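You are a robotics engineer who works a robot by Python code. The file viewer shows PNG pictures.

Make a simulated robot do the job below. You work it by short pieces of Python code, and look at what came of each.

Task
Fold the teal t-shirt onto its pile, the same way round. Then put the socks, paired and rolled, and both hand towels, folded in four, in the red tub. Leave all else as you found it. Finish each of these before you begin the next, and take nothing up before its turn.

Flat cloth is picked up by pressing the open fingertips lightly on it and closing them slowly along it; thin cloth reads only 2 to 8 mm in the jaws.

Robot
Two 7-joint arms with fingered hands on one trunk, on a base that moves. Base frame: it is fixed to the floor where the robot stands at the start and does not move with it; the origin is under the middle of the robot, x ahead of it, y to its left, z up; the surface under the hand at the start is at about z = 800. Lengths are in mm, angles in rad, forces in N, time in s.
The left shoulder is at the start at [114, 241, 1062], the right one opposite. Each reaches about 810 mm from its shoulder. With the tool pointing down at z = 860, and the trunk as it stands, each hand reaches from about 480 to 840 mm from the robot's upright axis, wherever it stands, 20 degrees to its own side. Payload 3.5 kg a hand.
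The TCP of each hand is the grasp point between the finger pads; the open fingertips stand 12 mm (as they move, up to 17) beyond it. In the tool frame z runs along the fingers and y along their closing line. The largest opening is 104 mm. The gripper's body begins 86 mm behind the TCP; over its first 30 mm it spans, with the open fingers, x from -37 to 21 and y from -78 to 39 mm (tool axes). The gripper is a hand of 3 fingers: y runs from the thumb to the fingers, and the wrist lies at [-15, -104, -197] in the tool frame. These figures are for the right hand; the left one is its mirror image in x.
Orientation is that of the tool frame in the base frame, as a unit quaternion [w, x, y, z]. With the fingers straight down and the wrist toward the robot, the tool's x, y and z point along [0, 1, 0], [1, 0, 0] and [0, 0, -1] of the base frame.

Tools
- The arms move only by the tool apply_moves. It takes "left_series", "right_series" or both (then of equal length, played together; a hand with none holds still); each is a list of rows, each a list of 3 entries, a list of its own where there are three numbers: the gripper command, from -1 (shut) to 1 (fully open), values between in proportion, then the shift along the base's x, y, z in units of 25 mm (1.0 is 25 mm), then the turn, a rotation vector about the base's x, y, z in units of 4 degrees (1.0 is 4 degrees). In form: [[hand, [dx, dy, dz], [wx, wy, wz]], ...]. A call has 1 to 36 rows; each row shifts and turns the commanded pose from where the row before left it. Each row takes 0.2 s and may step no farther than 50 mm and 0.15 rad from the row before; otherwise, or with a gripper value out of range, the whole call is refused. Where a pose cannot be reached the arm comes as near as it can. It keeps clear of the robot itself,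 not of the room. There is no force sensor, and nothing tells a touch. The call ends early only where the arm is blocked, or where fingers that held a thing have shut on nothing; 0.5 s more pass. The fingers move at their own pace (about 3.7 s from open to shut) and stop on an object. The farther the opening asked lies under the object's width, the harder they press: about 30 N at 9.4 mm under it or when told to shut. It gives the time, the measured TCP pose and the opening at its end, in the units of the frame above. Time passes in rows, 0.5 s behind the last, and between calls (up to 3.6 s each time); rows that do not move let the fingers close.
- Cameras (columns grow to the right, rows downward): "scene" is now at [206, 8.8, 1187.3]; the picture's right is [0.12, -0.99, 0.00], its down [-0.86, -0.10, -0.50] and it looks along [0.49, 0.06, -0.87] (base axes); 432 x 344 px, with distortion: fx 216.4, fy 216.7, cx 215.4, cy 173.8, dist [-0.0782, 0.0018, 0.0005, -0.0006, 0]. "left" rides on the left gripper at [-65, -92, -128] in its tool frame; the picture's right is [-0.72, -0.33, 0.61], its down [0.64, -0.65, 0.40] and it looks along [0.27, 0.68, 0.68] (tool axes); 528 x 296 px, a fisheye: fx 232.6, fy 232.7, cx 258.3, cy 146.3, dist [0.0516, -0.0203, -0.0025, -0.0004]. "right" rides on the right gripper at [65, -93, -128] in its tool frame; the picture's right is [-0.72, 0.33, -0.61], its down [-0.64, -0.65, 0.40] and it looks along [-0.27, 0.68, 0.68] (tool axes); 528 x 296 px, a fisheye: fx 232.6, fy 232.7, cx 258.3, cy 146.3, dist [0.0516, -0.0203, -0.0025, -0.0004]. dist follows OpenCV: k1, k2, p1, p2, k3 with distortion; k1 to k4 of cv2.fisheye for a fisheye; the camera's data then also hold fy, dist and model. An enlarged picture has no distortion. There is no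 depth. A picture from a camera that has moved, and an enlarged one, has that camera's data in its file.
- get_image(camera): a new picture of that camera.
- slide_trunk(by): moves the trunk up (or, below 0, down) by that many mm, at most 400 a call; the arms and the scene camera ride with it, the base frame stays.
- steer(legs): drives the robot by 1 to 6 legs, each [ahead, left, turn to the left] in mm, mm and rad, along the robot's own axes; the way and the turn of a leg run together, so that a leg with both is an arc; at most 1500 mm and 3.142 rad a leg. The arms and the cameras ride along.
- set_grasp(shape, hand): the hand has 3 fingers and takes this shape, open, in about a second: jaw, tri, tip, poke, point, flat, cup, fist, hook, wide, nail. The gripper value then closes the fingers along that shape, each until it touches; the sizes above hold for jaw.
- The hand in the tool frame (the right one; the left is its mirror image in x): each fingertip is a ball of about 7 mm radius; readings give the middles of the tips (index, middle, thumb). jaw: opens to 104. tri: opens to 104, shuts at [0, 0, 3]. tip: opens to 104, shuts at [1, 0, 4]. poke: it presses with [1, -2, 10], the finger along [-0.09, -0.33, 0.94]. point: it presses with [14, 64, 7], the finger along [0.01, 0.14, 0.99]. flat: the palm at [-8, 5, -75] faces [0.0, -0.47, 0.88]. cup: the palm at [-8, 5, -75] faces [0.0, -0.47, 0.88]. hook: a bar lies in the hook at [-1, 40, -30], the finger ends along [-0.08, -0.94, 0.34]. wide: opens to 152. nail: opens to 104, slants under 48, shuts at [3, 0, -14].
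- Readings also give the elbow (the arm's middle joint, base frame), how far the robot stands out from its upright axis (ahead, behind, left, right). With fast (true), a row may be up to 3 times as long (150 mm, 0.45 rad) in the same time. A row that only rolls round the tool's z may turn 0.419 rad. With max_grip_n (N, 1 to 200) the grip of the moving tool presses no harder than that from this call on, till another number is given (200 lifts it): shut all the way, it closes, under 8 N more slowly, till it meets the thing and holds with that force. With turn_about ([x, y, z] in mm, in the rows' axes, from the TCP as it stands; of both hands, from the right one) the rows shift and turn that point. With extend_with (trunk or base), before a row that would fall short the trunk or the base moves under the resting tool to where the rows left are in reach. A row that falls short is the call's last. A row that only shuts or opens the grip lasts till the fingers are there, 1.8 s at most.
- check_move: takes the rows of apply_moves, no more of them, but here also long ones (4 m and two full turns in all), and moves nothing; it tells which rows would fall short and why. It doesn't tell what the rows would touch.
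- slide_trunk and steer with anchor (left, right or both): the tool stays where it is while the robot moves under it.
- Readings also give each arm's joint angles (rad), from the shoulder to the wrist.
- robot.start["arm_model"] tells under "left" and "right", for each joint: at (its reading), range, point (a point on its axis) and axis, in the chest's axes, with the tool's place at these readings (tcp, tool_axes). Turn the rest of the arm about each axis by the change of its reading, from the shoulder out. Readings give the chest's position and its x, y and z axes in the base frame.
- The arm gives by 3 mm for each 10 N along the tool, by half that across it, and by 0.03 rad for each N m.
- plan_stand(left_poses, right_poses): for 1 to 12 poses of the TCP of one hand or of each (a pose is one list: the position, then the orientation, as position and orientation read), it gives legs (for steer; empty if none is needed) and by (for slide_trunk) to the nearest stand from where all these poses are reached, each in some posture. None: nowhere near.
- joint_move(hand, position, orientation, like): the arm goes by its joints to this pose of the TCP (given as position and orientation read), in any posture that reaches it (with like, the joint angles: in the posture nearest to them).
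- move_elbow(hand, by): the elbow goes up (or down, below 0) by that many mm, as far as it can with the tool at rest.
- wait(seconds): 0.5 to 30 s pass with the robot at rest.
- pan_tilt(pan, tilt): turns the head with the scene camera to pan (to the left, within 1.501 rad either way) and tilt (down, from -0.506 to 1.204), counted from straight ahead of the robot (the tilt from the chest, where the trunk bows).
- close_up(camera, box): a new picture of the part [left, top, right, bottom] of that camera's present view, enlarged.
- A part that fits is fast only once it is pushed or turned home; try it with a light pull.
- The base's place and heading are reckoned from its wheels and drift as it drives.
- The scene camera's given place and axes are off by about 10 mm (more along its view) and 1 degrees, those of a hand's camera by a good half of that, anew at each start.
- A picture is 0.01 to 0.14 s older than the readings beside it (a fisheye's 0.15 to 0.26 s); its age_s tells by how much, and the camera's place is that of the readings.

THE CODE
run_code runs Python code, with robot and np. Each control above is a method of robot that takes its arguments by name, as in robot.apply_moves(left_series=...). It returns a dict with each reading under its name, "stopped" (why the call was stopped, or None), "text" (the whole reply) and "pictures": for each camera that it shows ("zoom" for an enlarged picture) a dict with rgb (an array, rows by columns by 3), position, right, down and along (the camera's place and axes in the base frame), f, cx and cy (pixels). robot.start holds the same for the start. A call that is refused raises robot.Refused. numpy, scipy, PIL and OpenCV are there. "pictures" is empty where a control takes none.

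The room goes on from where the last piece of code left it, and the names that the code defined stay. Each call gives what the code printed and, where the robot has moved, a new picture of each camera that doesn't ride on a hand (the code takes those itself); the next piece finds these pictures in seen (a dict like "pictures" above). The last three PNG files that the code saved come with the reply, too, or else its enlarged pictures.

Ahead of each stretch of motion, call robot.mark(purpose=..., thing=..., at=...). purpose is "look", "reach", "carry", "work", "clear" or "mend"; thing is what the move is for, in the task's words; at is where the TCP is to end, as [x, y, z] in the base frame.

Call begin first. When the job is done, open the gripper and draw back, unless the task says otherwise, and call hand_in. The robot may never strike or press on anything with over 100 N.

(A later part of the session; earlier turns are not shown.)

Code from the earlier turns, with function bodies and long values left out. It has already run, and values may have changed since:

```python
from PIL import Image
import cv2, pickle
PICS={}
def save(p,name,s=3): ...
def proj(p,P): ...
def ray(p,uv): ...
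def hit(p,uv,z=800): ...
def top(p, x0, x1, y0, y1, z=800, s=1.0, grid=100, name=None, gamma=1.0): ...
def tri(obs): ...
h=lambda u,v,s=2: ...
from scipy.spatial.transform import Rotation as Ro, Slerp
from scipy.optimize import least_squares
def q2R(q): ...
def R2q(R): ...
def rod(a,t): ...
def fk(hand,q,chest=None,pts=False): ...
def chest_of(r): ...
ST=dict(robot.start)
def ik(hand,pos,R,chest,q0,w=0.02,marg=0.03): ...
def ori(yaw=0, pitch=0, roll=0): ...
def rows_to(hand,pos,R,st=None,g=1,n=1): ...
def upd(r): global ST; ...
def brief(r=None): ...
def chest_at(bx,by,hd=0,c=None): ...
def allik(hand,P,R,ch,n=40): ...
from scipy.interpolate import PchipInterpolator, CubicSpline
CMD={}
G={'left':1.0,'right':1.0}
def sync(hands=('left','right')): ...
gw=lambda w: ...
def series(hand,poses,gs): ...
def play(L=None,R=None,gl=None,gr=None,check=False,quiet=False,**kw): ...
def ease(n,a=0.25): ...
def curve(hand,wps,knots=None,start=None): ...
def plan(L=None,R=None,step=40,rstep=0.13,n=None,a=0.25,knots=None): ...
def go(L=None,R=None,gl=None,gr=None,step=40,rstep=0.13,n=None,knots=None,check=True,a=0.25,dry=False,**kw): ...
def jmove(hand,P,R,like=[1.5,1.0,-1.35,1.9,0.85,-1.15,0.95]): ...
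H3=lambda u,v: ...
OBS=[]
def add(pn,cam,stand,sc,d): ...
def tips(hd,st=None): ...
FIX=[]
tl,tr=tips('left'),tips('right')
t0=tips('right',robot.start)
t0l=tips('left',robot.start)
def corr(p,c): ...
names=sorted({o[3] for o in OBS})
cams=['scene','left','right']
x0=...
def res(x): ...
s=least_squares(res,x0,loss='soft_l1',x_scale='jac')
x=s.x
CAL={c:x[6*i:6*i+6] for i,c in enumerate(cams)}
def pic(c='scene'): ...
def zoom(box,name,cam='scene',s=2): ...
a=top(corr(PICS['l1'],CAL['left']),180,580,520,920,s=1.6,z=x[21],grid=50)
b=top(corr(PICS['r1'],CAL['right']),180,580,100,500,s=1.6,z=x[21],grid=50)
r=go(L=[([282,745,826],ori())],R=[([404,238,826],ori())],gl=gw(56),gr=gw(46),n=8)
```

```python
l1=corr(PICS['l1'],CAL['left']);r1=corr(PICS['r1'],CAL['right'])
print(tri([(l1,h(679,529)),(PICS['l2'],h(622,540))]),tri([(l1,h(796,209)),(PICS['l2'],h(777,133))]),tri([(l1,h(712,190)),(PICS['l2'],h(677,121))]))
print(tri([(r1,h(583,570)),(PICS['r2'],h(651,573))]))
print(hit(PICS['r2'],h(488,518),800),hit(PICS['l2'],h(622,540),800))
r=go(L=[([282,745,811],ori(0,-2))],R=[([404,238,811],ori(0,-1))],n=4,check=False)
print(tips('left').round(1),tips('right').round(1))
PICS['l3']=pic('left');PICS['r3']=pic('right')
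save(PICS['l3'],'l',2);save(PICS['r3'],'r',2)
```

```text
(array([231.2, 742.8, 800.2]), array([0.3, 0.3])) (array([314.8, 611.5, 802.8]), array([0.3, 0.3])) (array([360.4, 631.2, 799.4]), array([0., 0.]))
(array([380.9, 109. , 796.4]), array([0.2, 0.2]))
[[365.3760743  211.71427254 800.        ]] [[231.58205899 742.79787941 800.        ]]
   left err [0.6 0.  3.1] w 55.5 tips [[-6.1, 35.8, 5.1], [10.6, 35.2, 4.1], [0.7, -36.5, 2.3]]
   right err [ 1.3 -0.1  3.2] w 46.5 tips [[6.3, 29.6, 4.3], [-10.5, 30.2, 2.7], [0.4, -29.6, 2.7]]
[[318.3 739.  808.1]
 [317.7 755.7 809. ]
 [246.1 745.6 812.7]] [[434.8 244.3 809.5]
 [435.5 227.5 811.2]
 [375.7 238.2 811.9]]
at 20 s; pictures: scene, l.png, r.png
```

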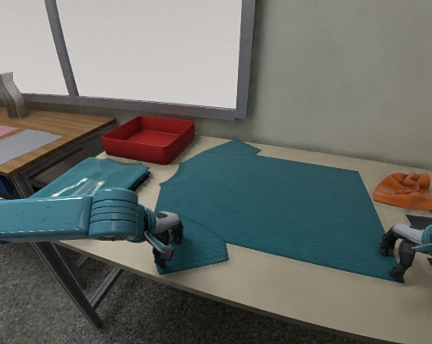

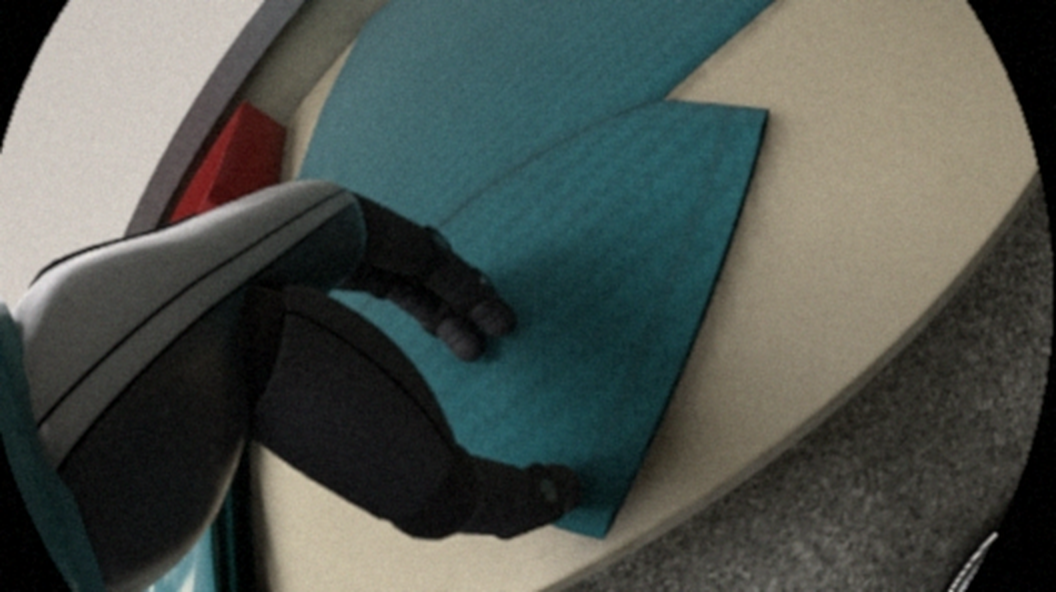

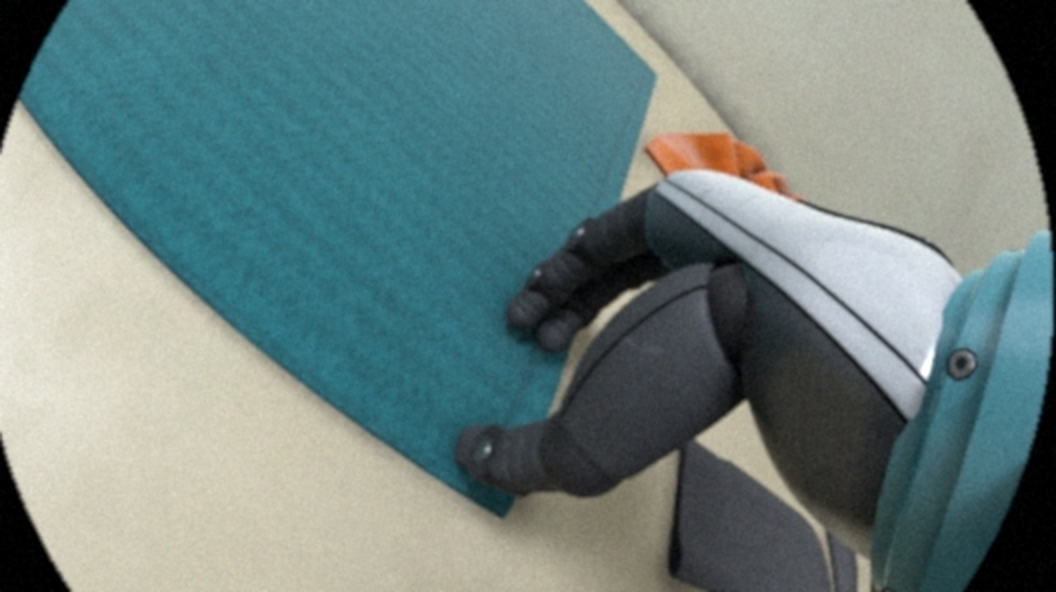

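```python
def hold(n,hands=('left','right')):
    return [[CMD[hd]]*n if hd in hands else None for hd in ('left','right')]
n=10
Lp=[(np.array([282,745,810.5]),ori(0,1.8))]*n;Rp=[(np.array([404,238,810.5]),ori(0,1.2))]*n
gl=[G['left']]*2+list(np.linspace(G['left'],-1,n-1)[1:]);gr=[G['right']]*2+list(np.linspace(G['right'],-1,n-1)[1:])
r=play(Lp+Lp[:3],Rp+Rp[:3],gl+[-1]*3,gr+[-1]*3);brief(r)
PICS['l3']=pic('left');PICS['r3']=pic('right')
save(PICS['l3'],'l',2);save(PICS['r3'],'r',2)
```

```text
left err [ 0.1 -0.4  2.2] w 7.5 tips [[-6.1, 13.2, 4.2], [12.0, 8.1, 2.3], [-2.5, 1.3, -0.7]]
   right err [0.  0.  3.4] w 6.5 tips [[8.5, 10.2, 3.6], [-9.8, 11.0, 3.9], [3.6, -4.7, 0.9]]
t 24.4 stopped None base [-231.8, 514.5, 0.004] chest [-136.3, 517.9, 1068.0] trunk [-162.0, 593.0]
  left [282.1, 744.6, 812.7] [0.013, 0.706, 0.708, 0.013] w 7.5 q [1.463, 1.059, -1.365, 2.285, 0.707, -1.363, 1.265] elb [44.0, 1008.0, 1005.0]
  right [404.0, 238.0, 813.9] [0.009, 0.707, 0.707, 0.008] w 6.5 q [1.466, 0.941, -1.246, 1.742, 0.873, -1.155, 0.855] elb [75.0, 51.0, 999.0]
at 24 s; pictures: scene, l.png, r.png
```

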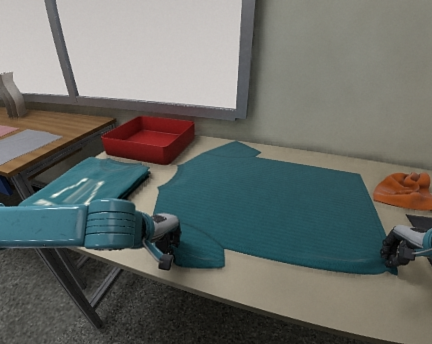

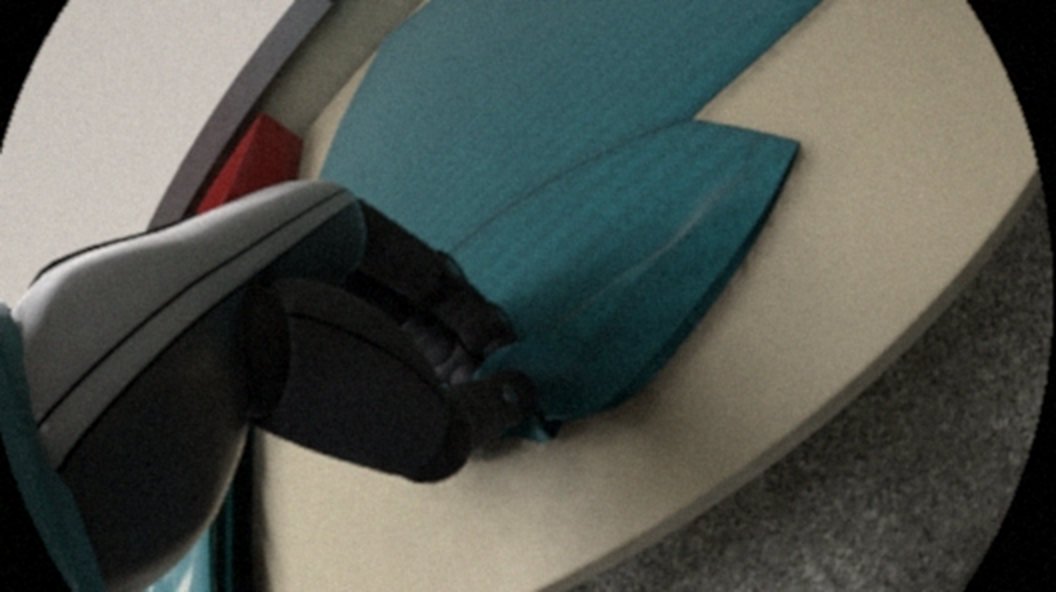

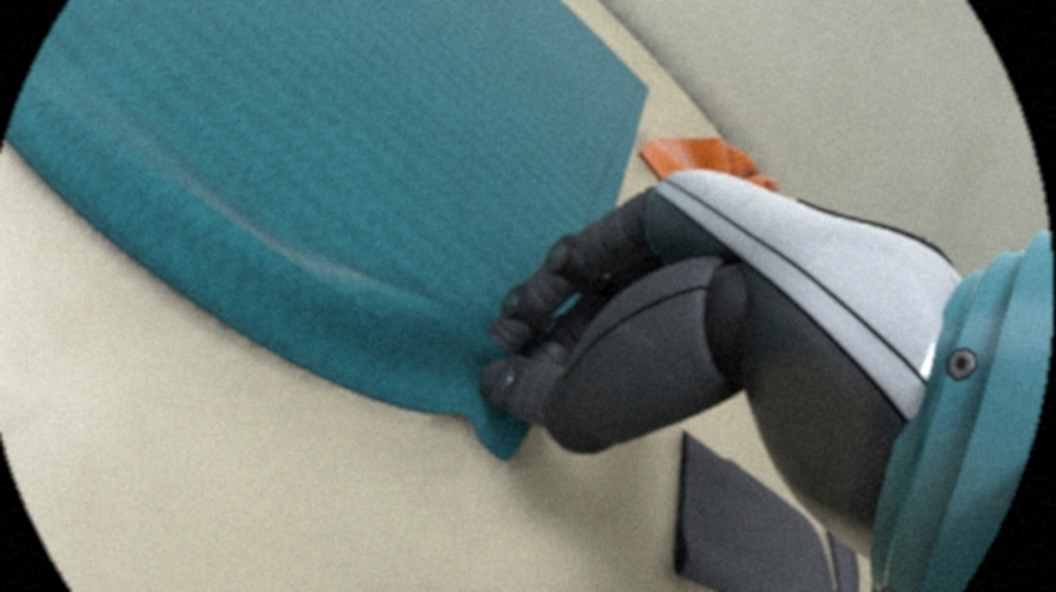

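```python
robot.mark(purpose='work',thing='teal t-shirt',at=[135,745,840])
r=go(L=[[276,745,826],([240,745,838],ori())],R=[[398,238,823],([362,238,830],ori())],step=16)
PICS['l3']=pic('left');PICS['r3']=pic('right');PICS['s5']=pic()
save(PICS['l3'],'l',2);save(PICS['r3'],'r',2);top(PICS['s5'],100,1100,0,1200,z=802,name='t')
```

```text
CHECK: every row is in reach
   left err [ 0.1 -0.2  0.4] w 4.2 tips [[-6.1, 13.2, 4.3], [13.0, 5.8, 1.9], [-2.1, -0.4, -1.0]]
   right err [ 0.3 -0.1  0.5] w 5.0 tips [[5.5, 10.9, 3.9], [-11.1, 8.7, 3.6], [2.4, -4.7, 0.7]]
at 26 s; pictures: scene, l.png, r.png, t.png
```

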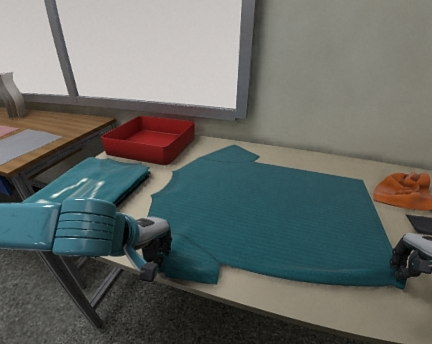

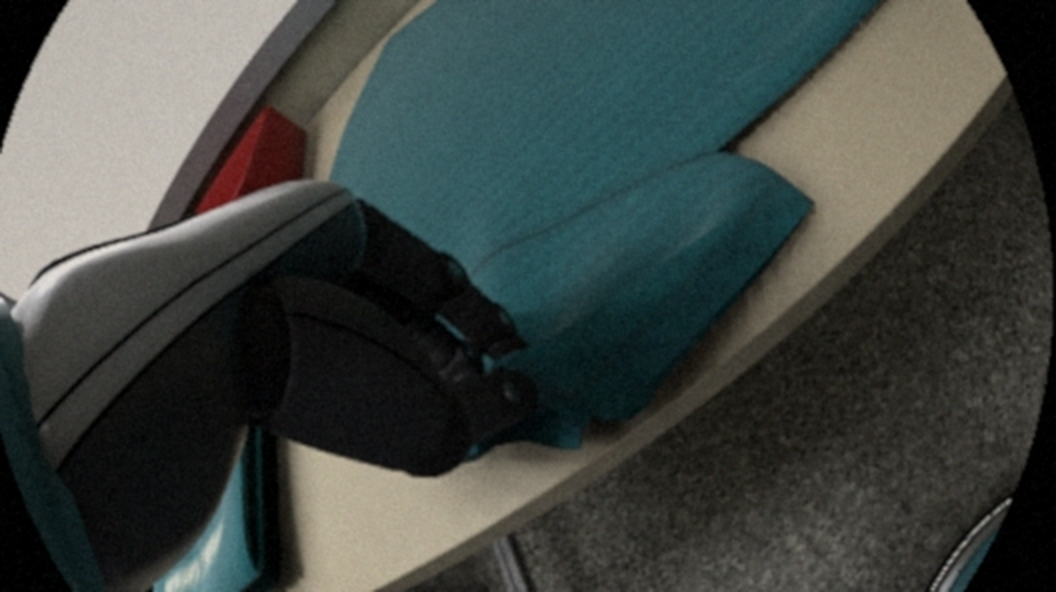

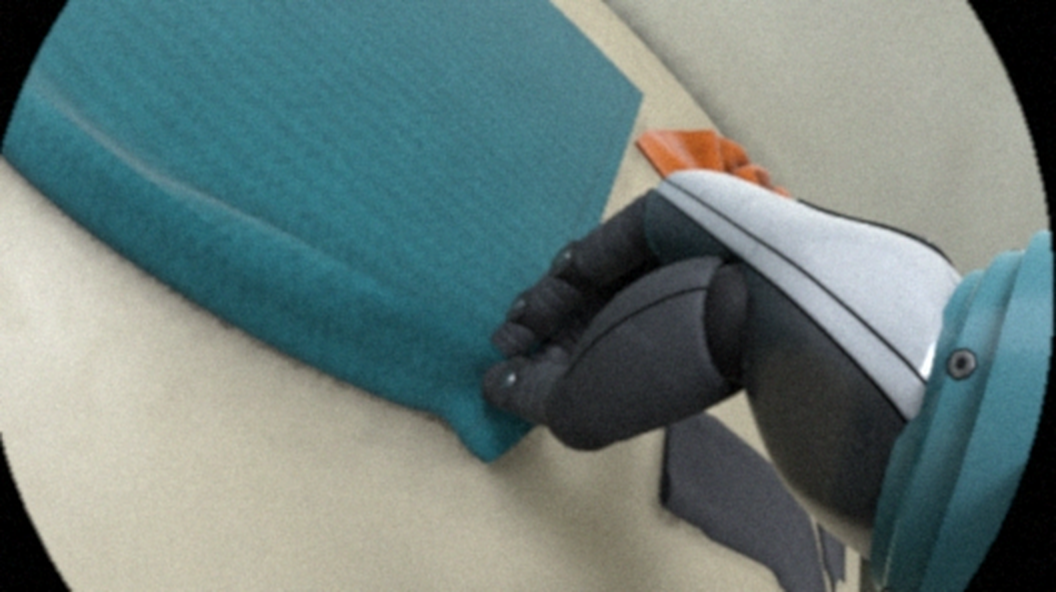

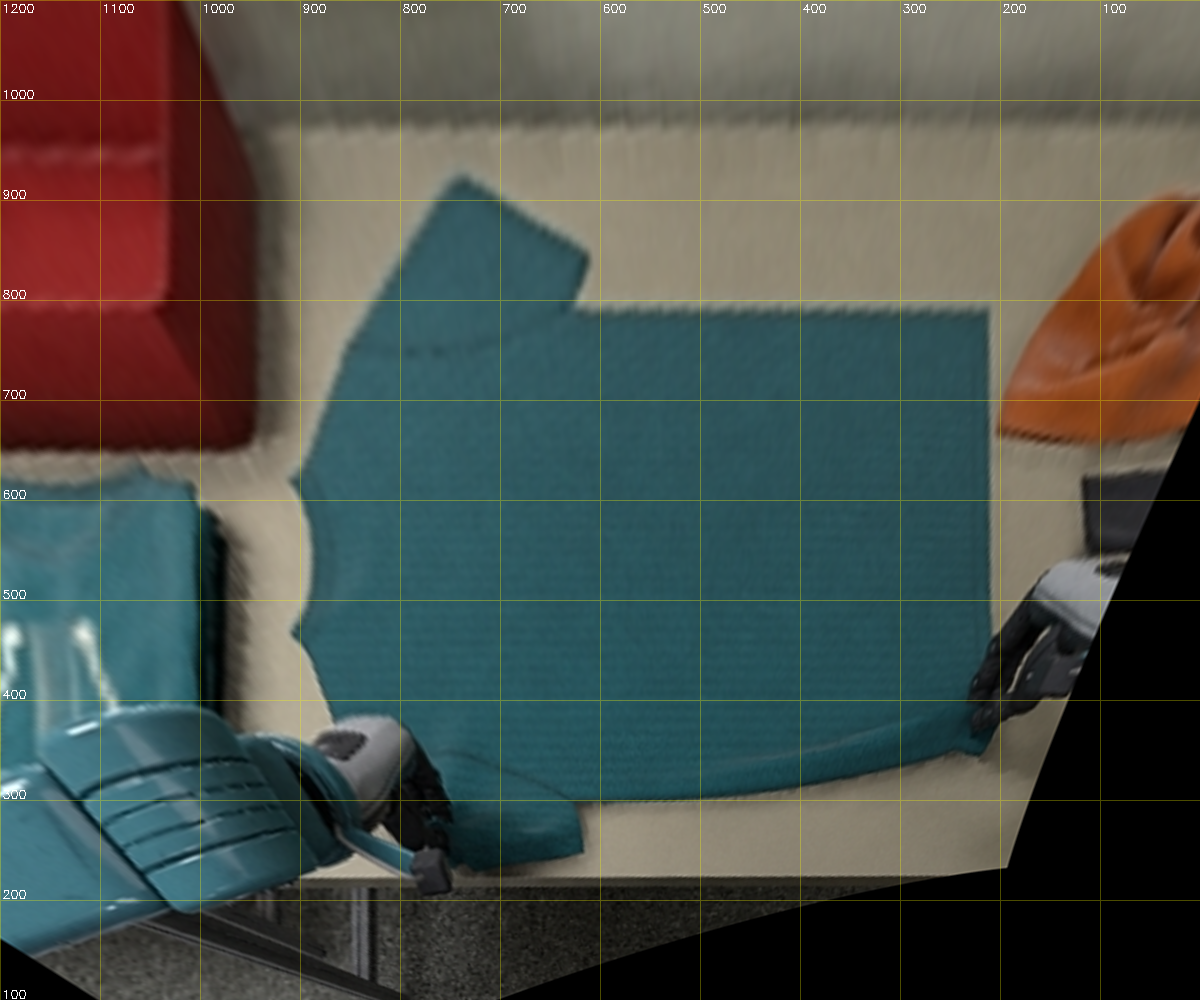

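```python
def res2(x): return np.r_[res(x),(x[21]-801.5)/0.3]
s=least_squares(res2,x,loss='soft_l1',x_scale='jac');x=s.x
CAL={c:x[6*i:6*i+6] for i,c in enumerate(cams)}
for c in cams: print(c,np.degrees(CAL[c][:3]).round(2),CAL[c][3:].round(1))
print('z',x[21].round(1),'rms',np.sqrt(np.mean(s.fun**2)).round(2))
print({n:x[22+2*i:24+2*i].round().tolist() for i,n in enumerate(names)})
L=[([132,745,840],ori(0,-28))];R=[([254,238,830],ori(0,-20))]
if go(L,R,step=25,dry=True):
    r=go(L,R,step=25,check=False);brief(r)
    PICS['l3']=pic('left');PICS['r3']=pic('right');PICS['s5']=pic()
    save(PICS['l3'],'l',2);save(PICS['r3'],'r',2);top(PICS['s5'],0,1000,0,1200,z=802,name='t')
```

```text
scene [-1.59  0.07 -0.76] [  3.2 -10.5   2.7]
left [ 0.16  0.89 -0.16] [-0.3 -3.3 12.8]
right [-0.66 -0.36  0.41] [1.6 1.3 3.8]
z 801.4 rms 0.69
{'A': [378.0, 111.0], 'B': [457.0, 120.0], 'C': [550.0, 111.0], 'D': [626.0, 115.0], 'colF': [681.0, 910.0], 'colN': [531.0, 915.0], 'cuffF': [910.0, 614.0], 'cuffN': [315.0, 608.0], 'hemF': [857.0, 214.0], 'hemN': [365.0, 211.0], 'pitN': [360.0, 628.0], 'tipN': [229.0, 742.0]}
CHECK: every row is in reach
   left err [ 0.4 -0.4  0.7] w 4.0 tips [[-6.1, 13.2, 4.3], [13.0, 5.8, 1.9], [-2.0, -0.4, 0.2]]
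   right err [ 0.4 -0.5  1.3] w 4.0 tips [[5.8, 9.5, 4.0], [-11.1, 8.7, 3.6], [2.4, -4.7, 0.7]]
t 27.6 stopped None base [-231.8, 514.4, 0.004] chest [-135.6, 517.9, 1067.7] trunk [-162.0, 593.0]
  left [132.4, 744.6, 840.7] [-0.17, 0.685, 0.687, -0.17] w 4.0 q [1.604, 1.127, -1.306, 2.459, 1.391, -1.642, 1.302] elb [34.0, 1020.0, 1034.0]
  right [254.4, 237.5, 831.3] [-0.122, 0.695, 0.698, -0.126] w 4.0 q [1.522, 1.122, -1.229, 2.077, 1.243, -1.511, 0.92] elb [37.0, 18.0, 1022.9]
at 28 s; pictures: scene, l.png, r.png, t.png
```

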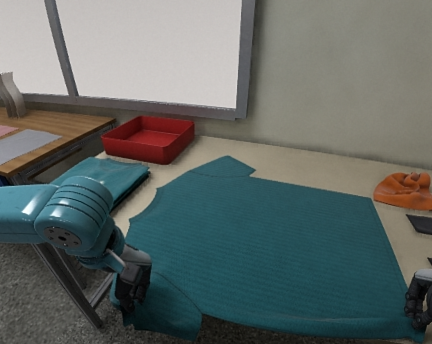

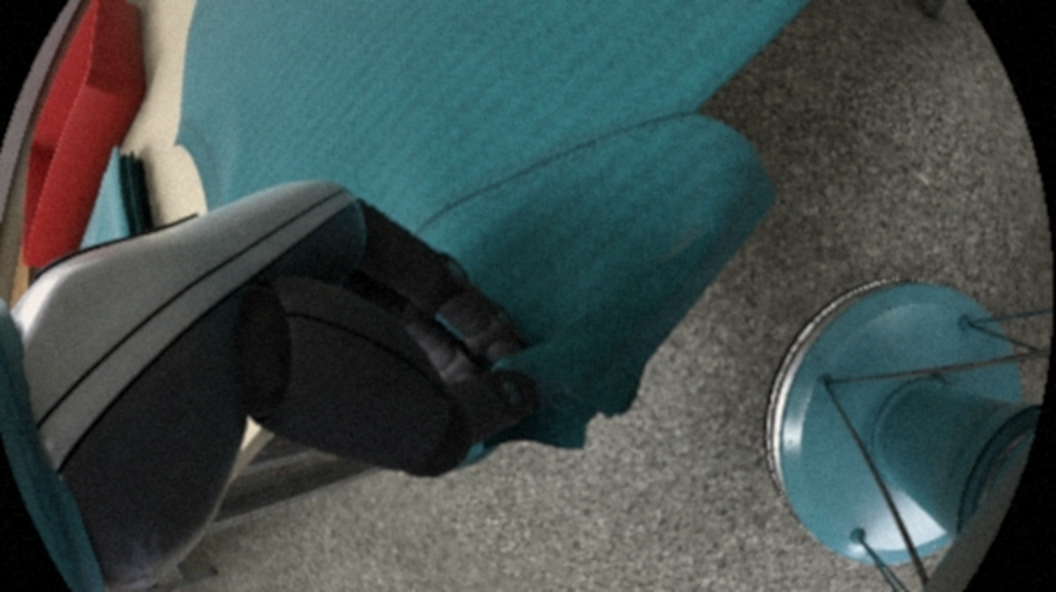

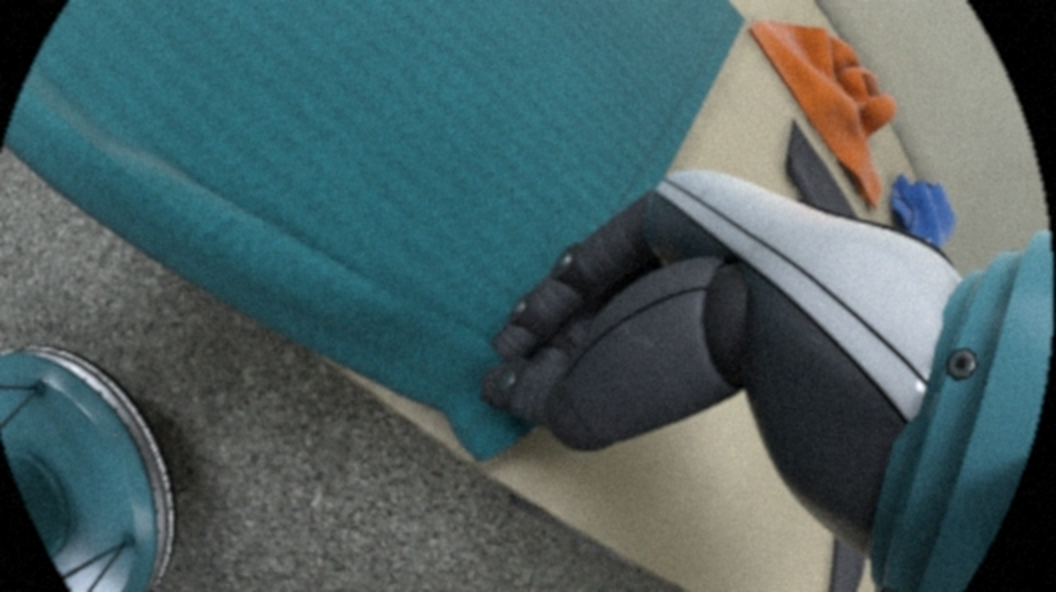

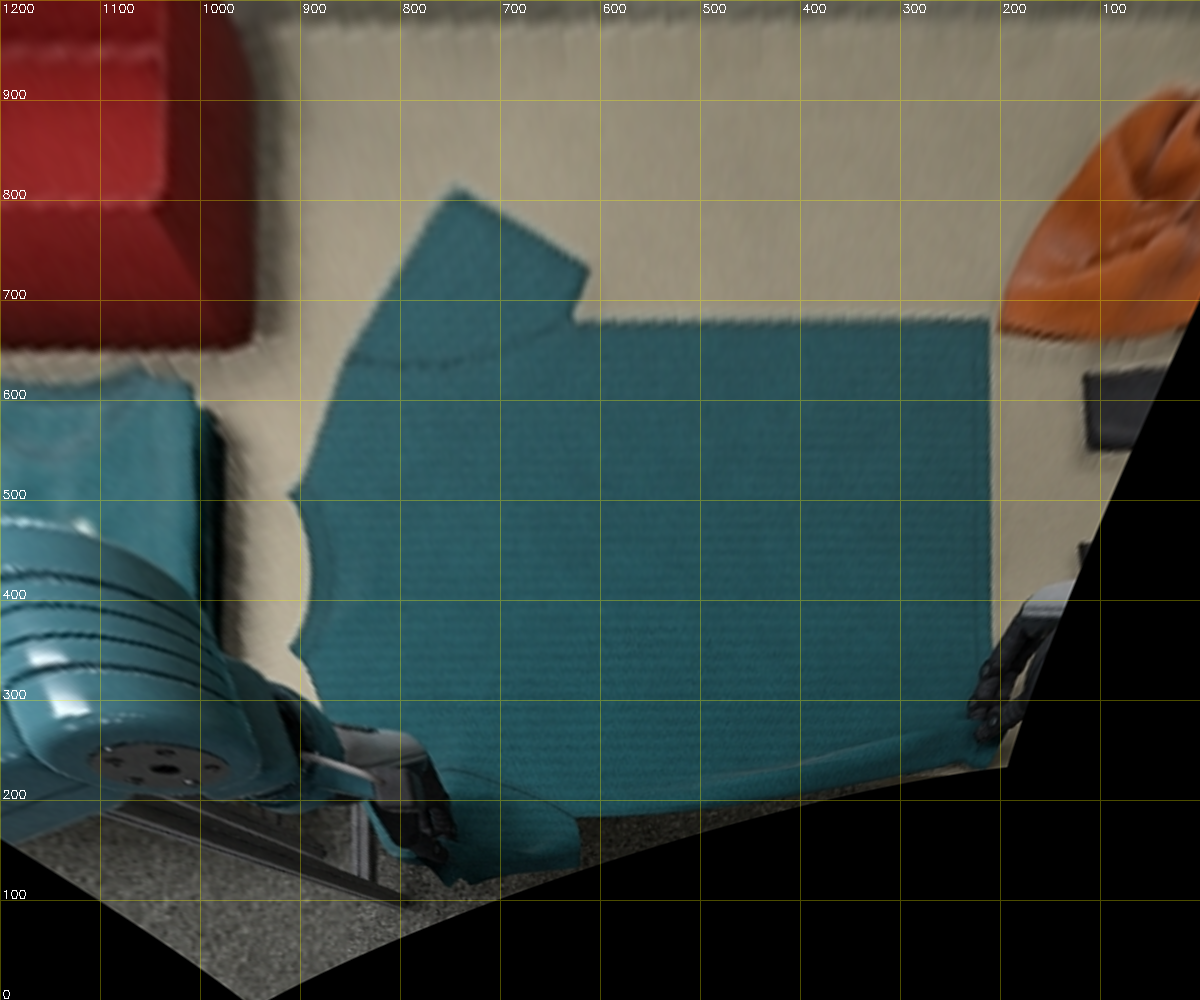

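```python
robot.mark(purpose='work',thing='teal t-shirt',at=[432,745,835])
L=[([185,745,903],ori(0,-32)),([240,745,937],ori(0,-35)),([295,745,948],ori(0,-35)),([355,745,930],ori(0,-32)),([405,745,885],ori(0,-27))]
R=[([266,236,845],ori(0,-25)),([280,234,856],ori(0,-30)),([294,234,860],ori(0,-35)),([308,234,857],ori(0,-38)),([320,234,848],ori(0,-40))]
r=go(L,R,step=35,knots=np.linspace(0,1,6));brief(r)
def look(x0=100,x1=1000,y0=0,y1=1200,z=802,s=1.0):
    PICS['l']=pic('left');PICS['r']=pic('right');PICS['s']=pic()
    Image.fromarray(np.hstack([cv2.resize(PICS[k]['rgb'],None,fx=1.7,fy=1.7,interpolation=cv2.INTER_CUBIC) for k in 'lr'])).save('lr.png')
    save(PICS['s'],'s');top(PICS['s'],x0,x1,y0,y1,z=z,name='t',s=s)
look()
```

```text
CHECK: every row is in reach
   left err [ 0.   0.1 -0.8] w 4.0 tips [[-6.1, 13.2, 4.3], [13.0, 5.8, 1.9], [-2.0, -0.4, 0.2]]
   right err [ 0.7 -0.2  1. ] w 3.5 tips [[5.8, 9.5, 4.0], [-12.5, 8.2, 2.6], [1.6, -6.6, 0.5]]
t 30.6 stopped None base [-231.8, 514.5, 0.004] chest [-135.5, 518.0, 1067.7] trunk [-162.0, 593.0]
  left [405.0, 745.1, 884.2] [-0.164, 0.687, 0.688, -0.163] w 4.0 q [1.845, 0.538, -1.415, 1.136, 1.408, -1.571, 0.585] elb [156.0, 889.0, 1069.0]
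  right [320.7, 233.8, 849.0] [-0.238, 0.665, 0.665, -0.242] w 3.5 q [1.655, 0.757, -1.251, 1.374, 1.422, -1.773, 0.586] elb [121.0, 91.0, 1028.0]
at 31 s; pictures: scene, lr.png, s.png, t.png
```

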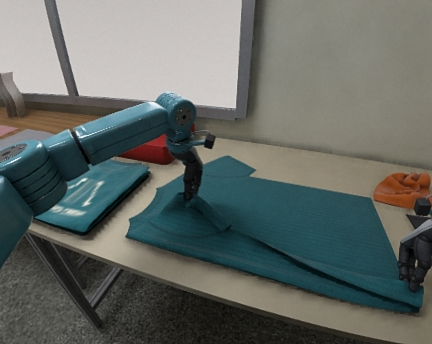

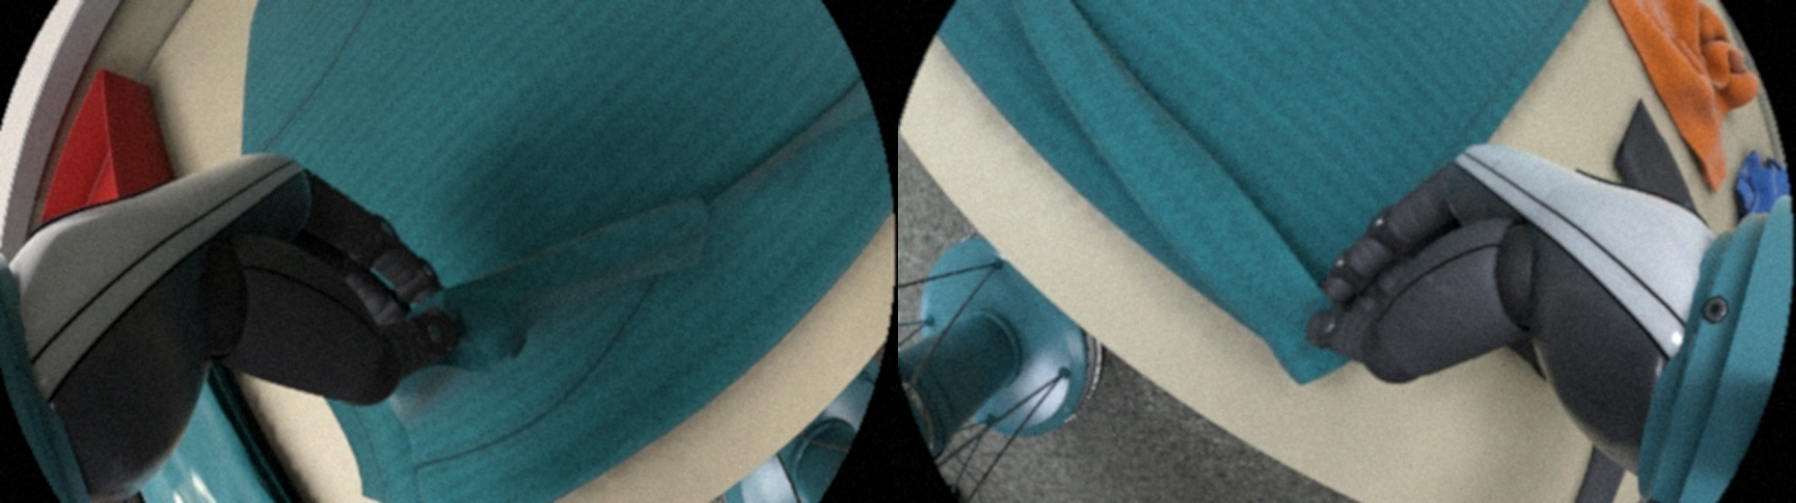

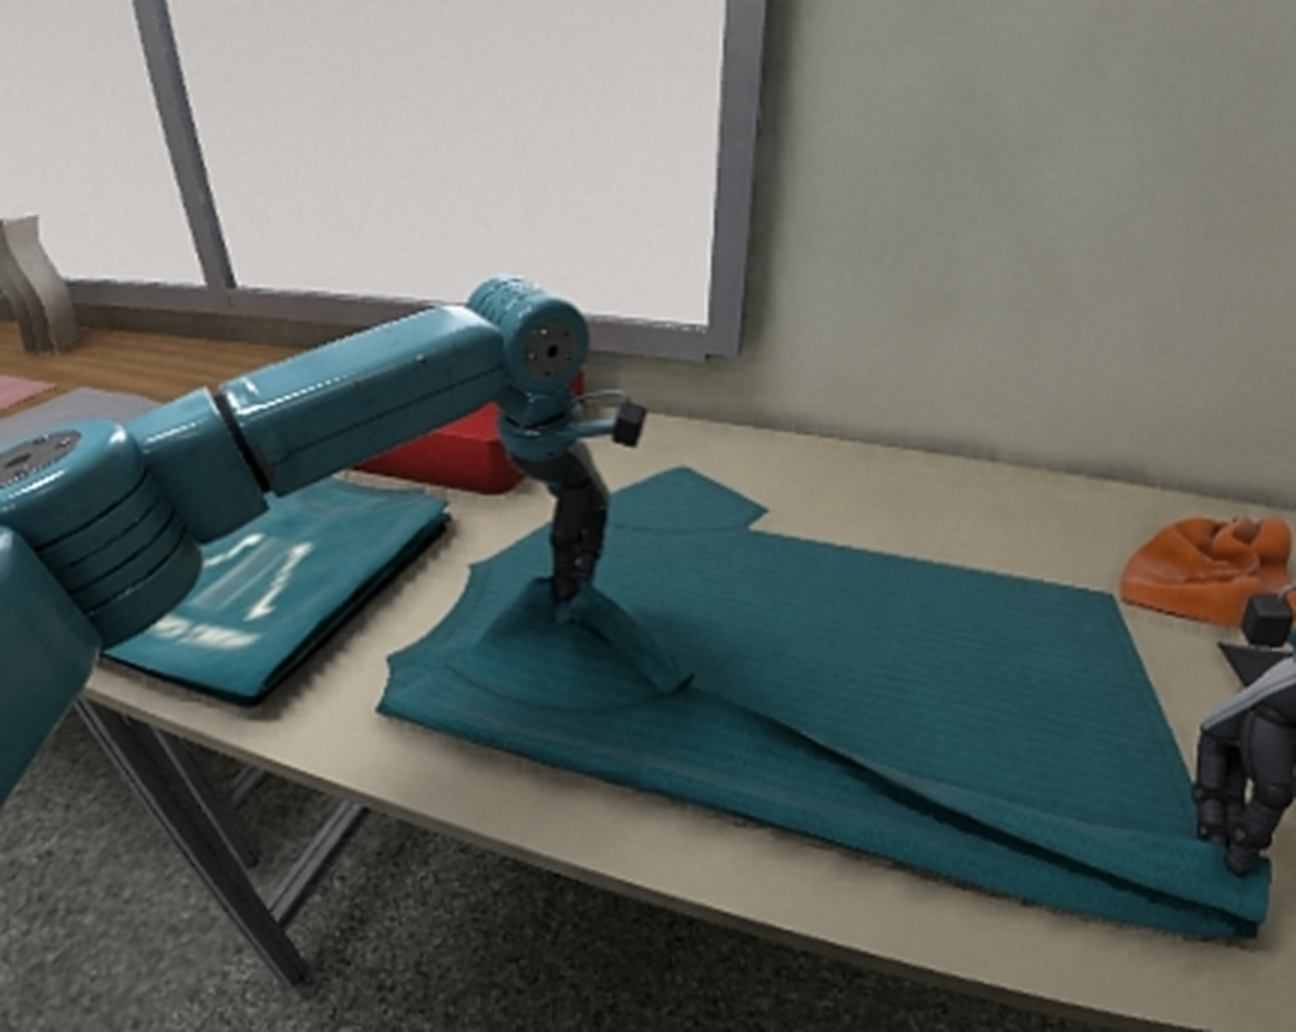

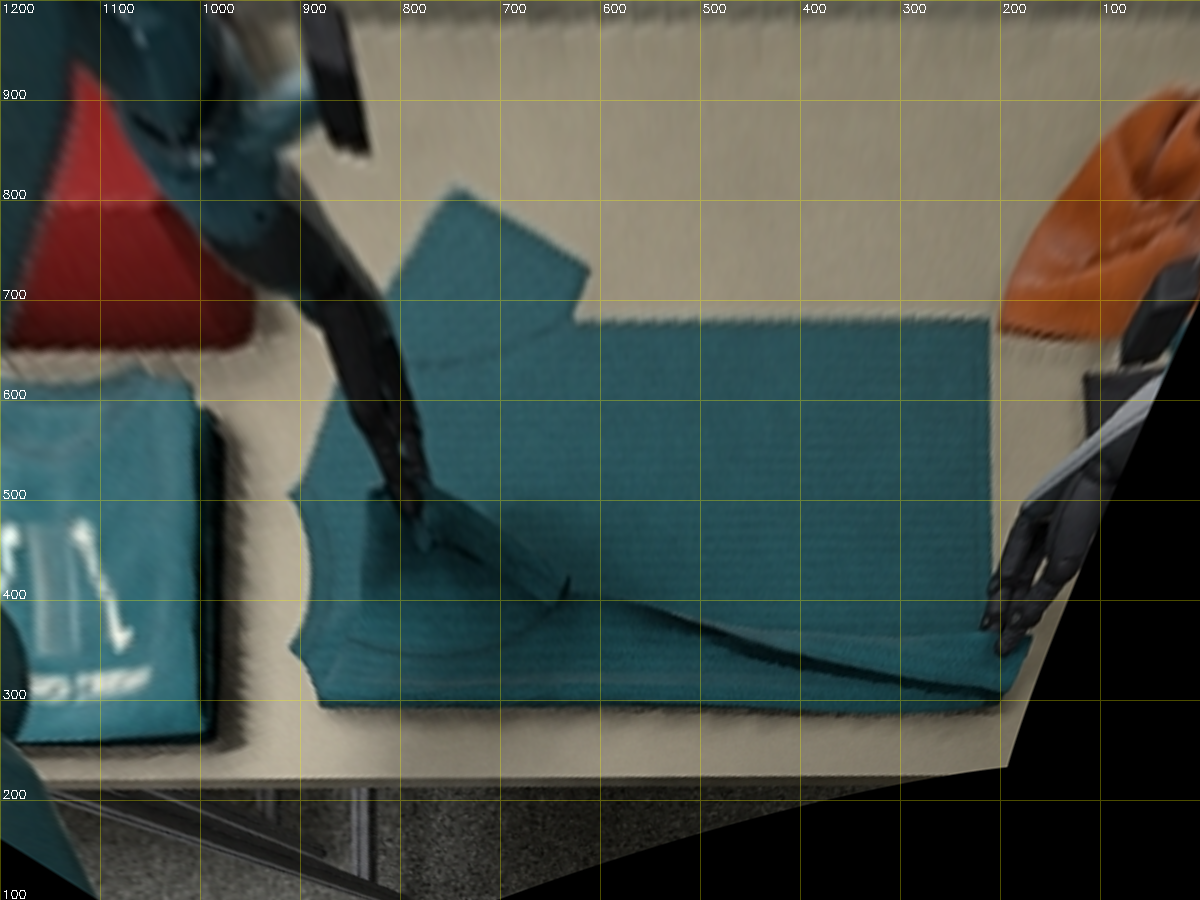

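```python
r=go([([435,745,860],ori(0,-24)),([455,745,834],ori(0,-20))],[([330,236,845],ori(0,-42)),([338,238,840],ori(0,-42))],step=20)
robot.mark(purpose='clear',thing='teal t-shirt',at=[480,750,920])
n=5
play(*hold(n),gl=gw(45),gr=gw(45))
r=go([([470,745,860],ori(0,-15)),([490,750,925],ori(0,0))],[([365,238,858],ori(0,-35)),([420,238,920],ori(0,-10))],gl=gw(56),gr=gw(46),step=25)
look()
```

```text
CHECK: every row is in reach
   left err [ 0.1 -0.2 -0.4] w 4.0 tips [[-6.1, 13.2, 4.3], [13.0, 5.8, 1.9], [-2.0, -0.4, 0.2]]
   right err [ 0.8 -0.3  0.9] w 3.5 tips [[5.8, 9.5, 4.0], [-12.5, 8.2, 2.6], [2.4, -6.0, 1.2]]
   left err [ 0.2 -0.2 -0.2] w 45.0 tips [[-6.3, 30.4, 3.8], [11.1, 30.1, 3.9], [0.1, -30.8, 2.8]]
   right err [ 0.7 -0.3  1. ] w 45.5 tips [[5.1, 30.2, 3.7], [-10.3, 28.7, 4.0], [-0.1, -30.7, 3.2]]
CHECK: every row is in reach
   left err [ 0.7 -0.3 -0.3] w 55.0 tips [[-5.7, 35.7, 4.1], [11.0, 35.5, 3.3], [0.4, -36.4, 3.2]]
   right err [ 0.6 -0.4  0.7] w 45.5 tips [[5.1, 30.2, 3.7], [-11.0, 30.5, 4.3], [-0.1, -30.7, 3.2]]
at 39 s; pictures: scene, lr.png, s.png, t.png
```

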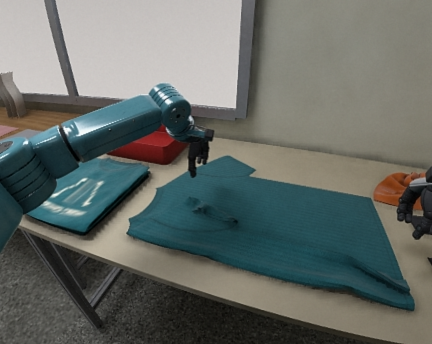

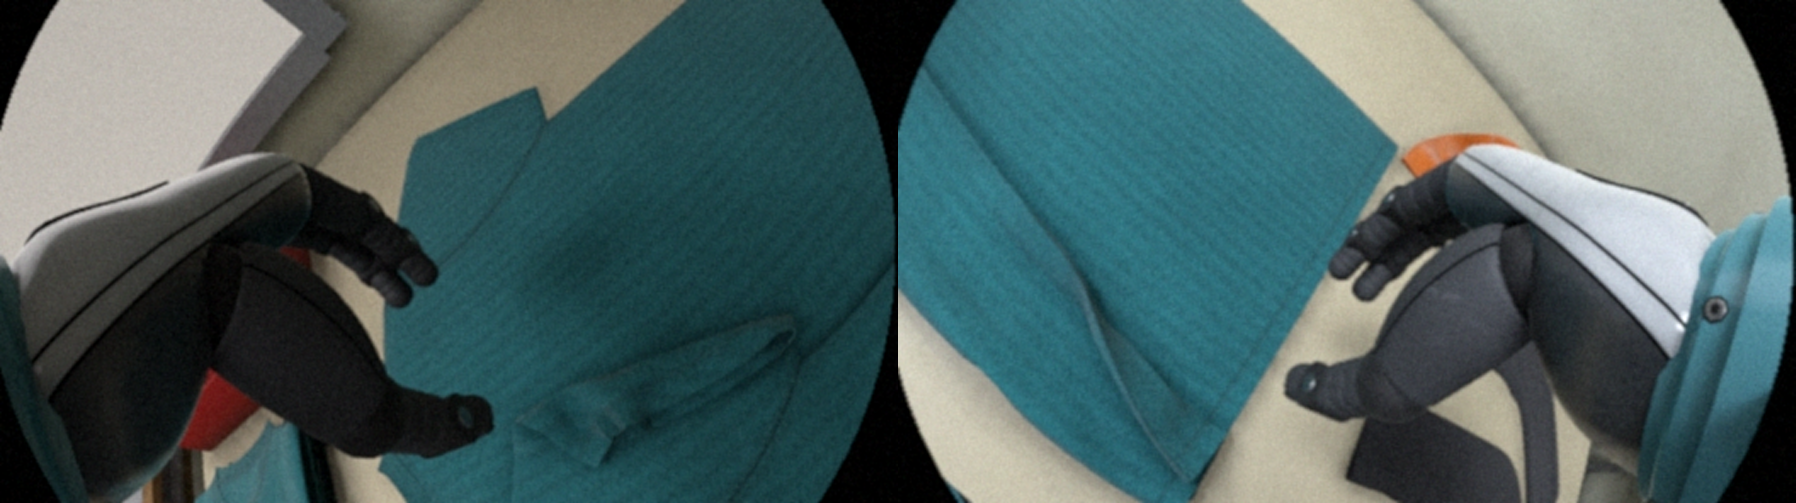

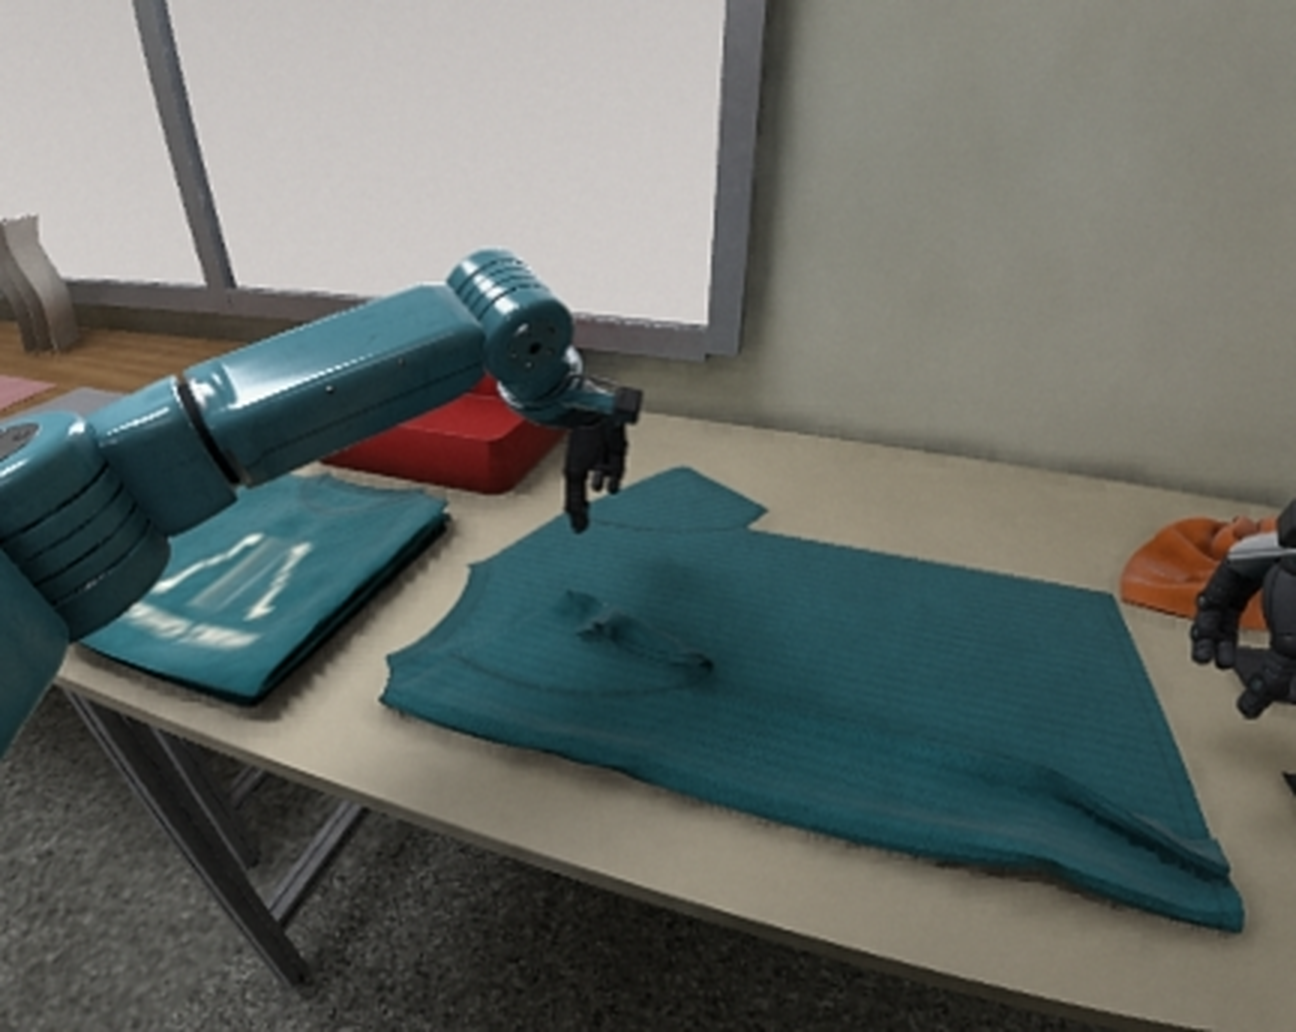

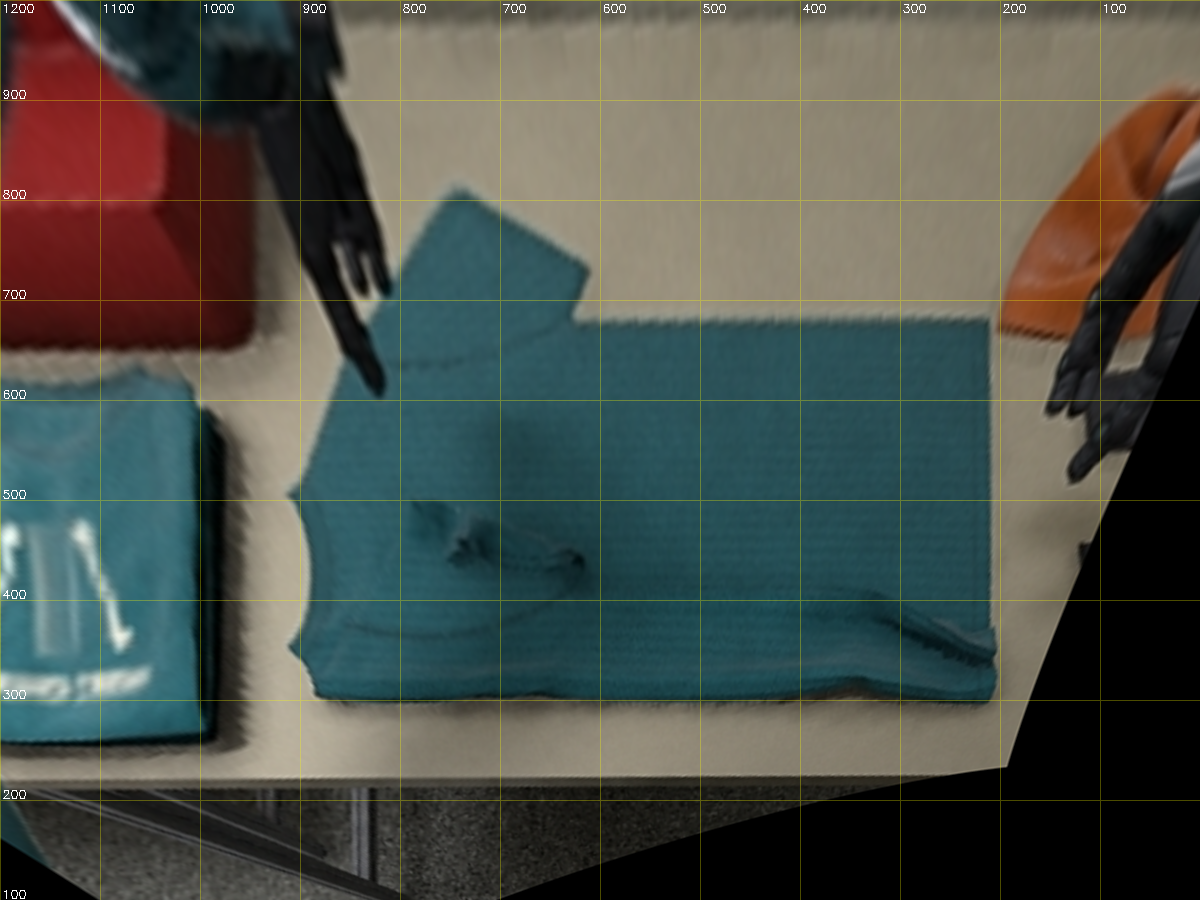

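```python
zoom([120,180,260,270],'za',s=3);zoom([300,235,425,325],'zb',s=3)
```

```text
at 39 s; pictures: za.png, zb.png
```

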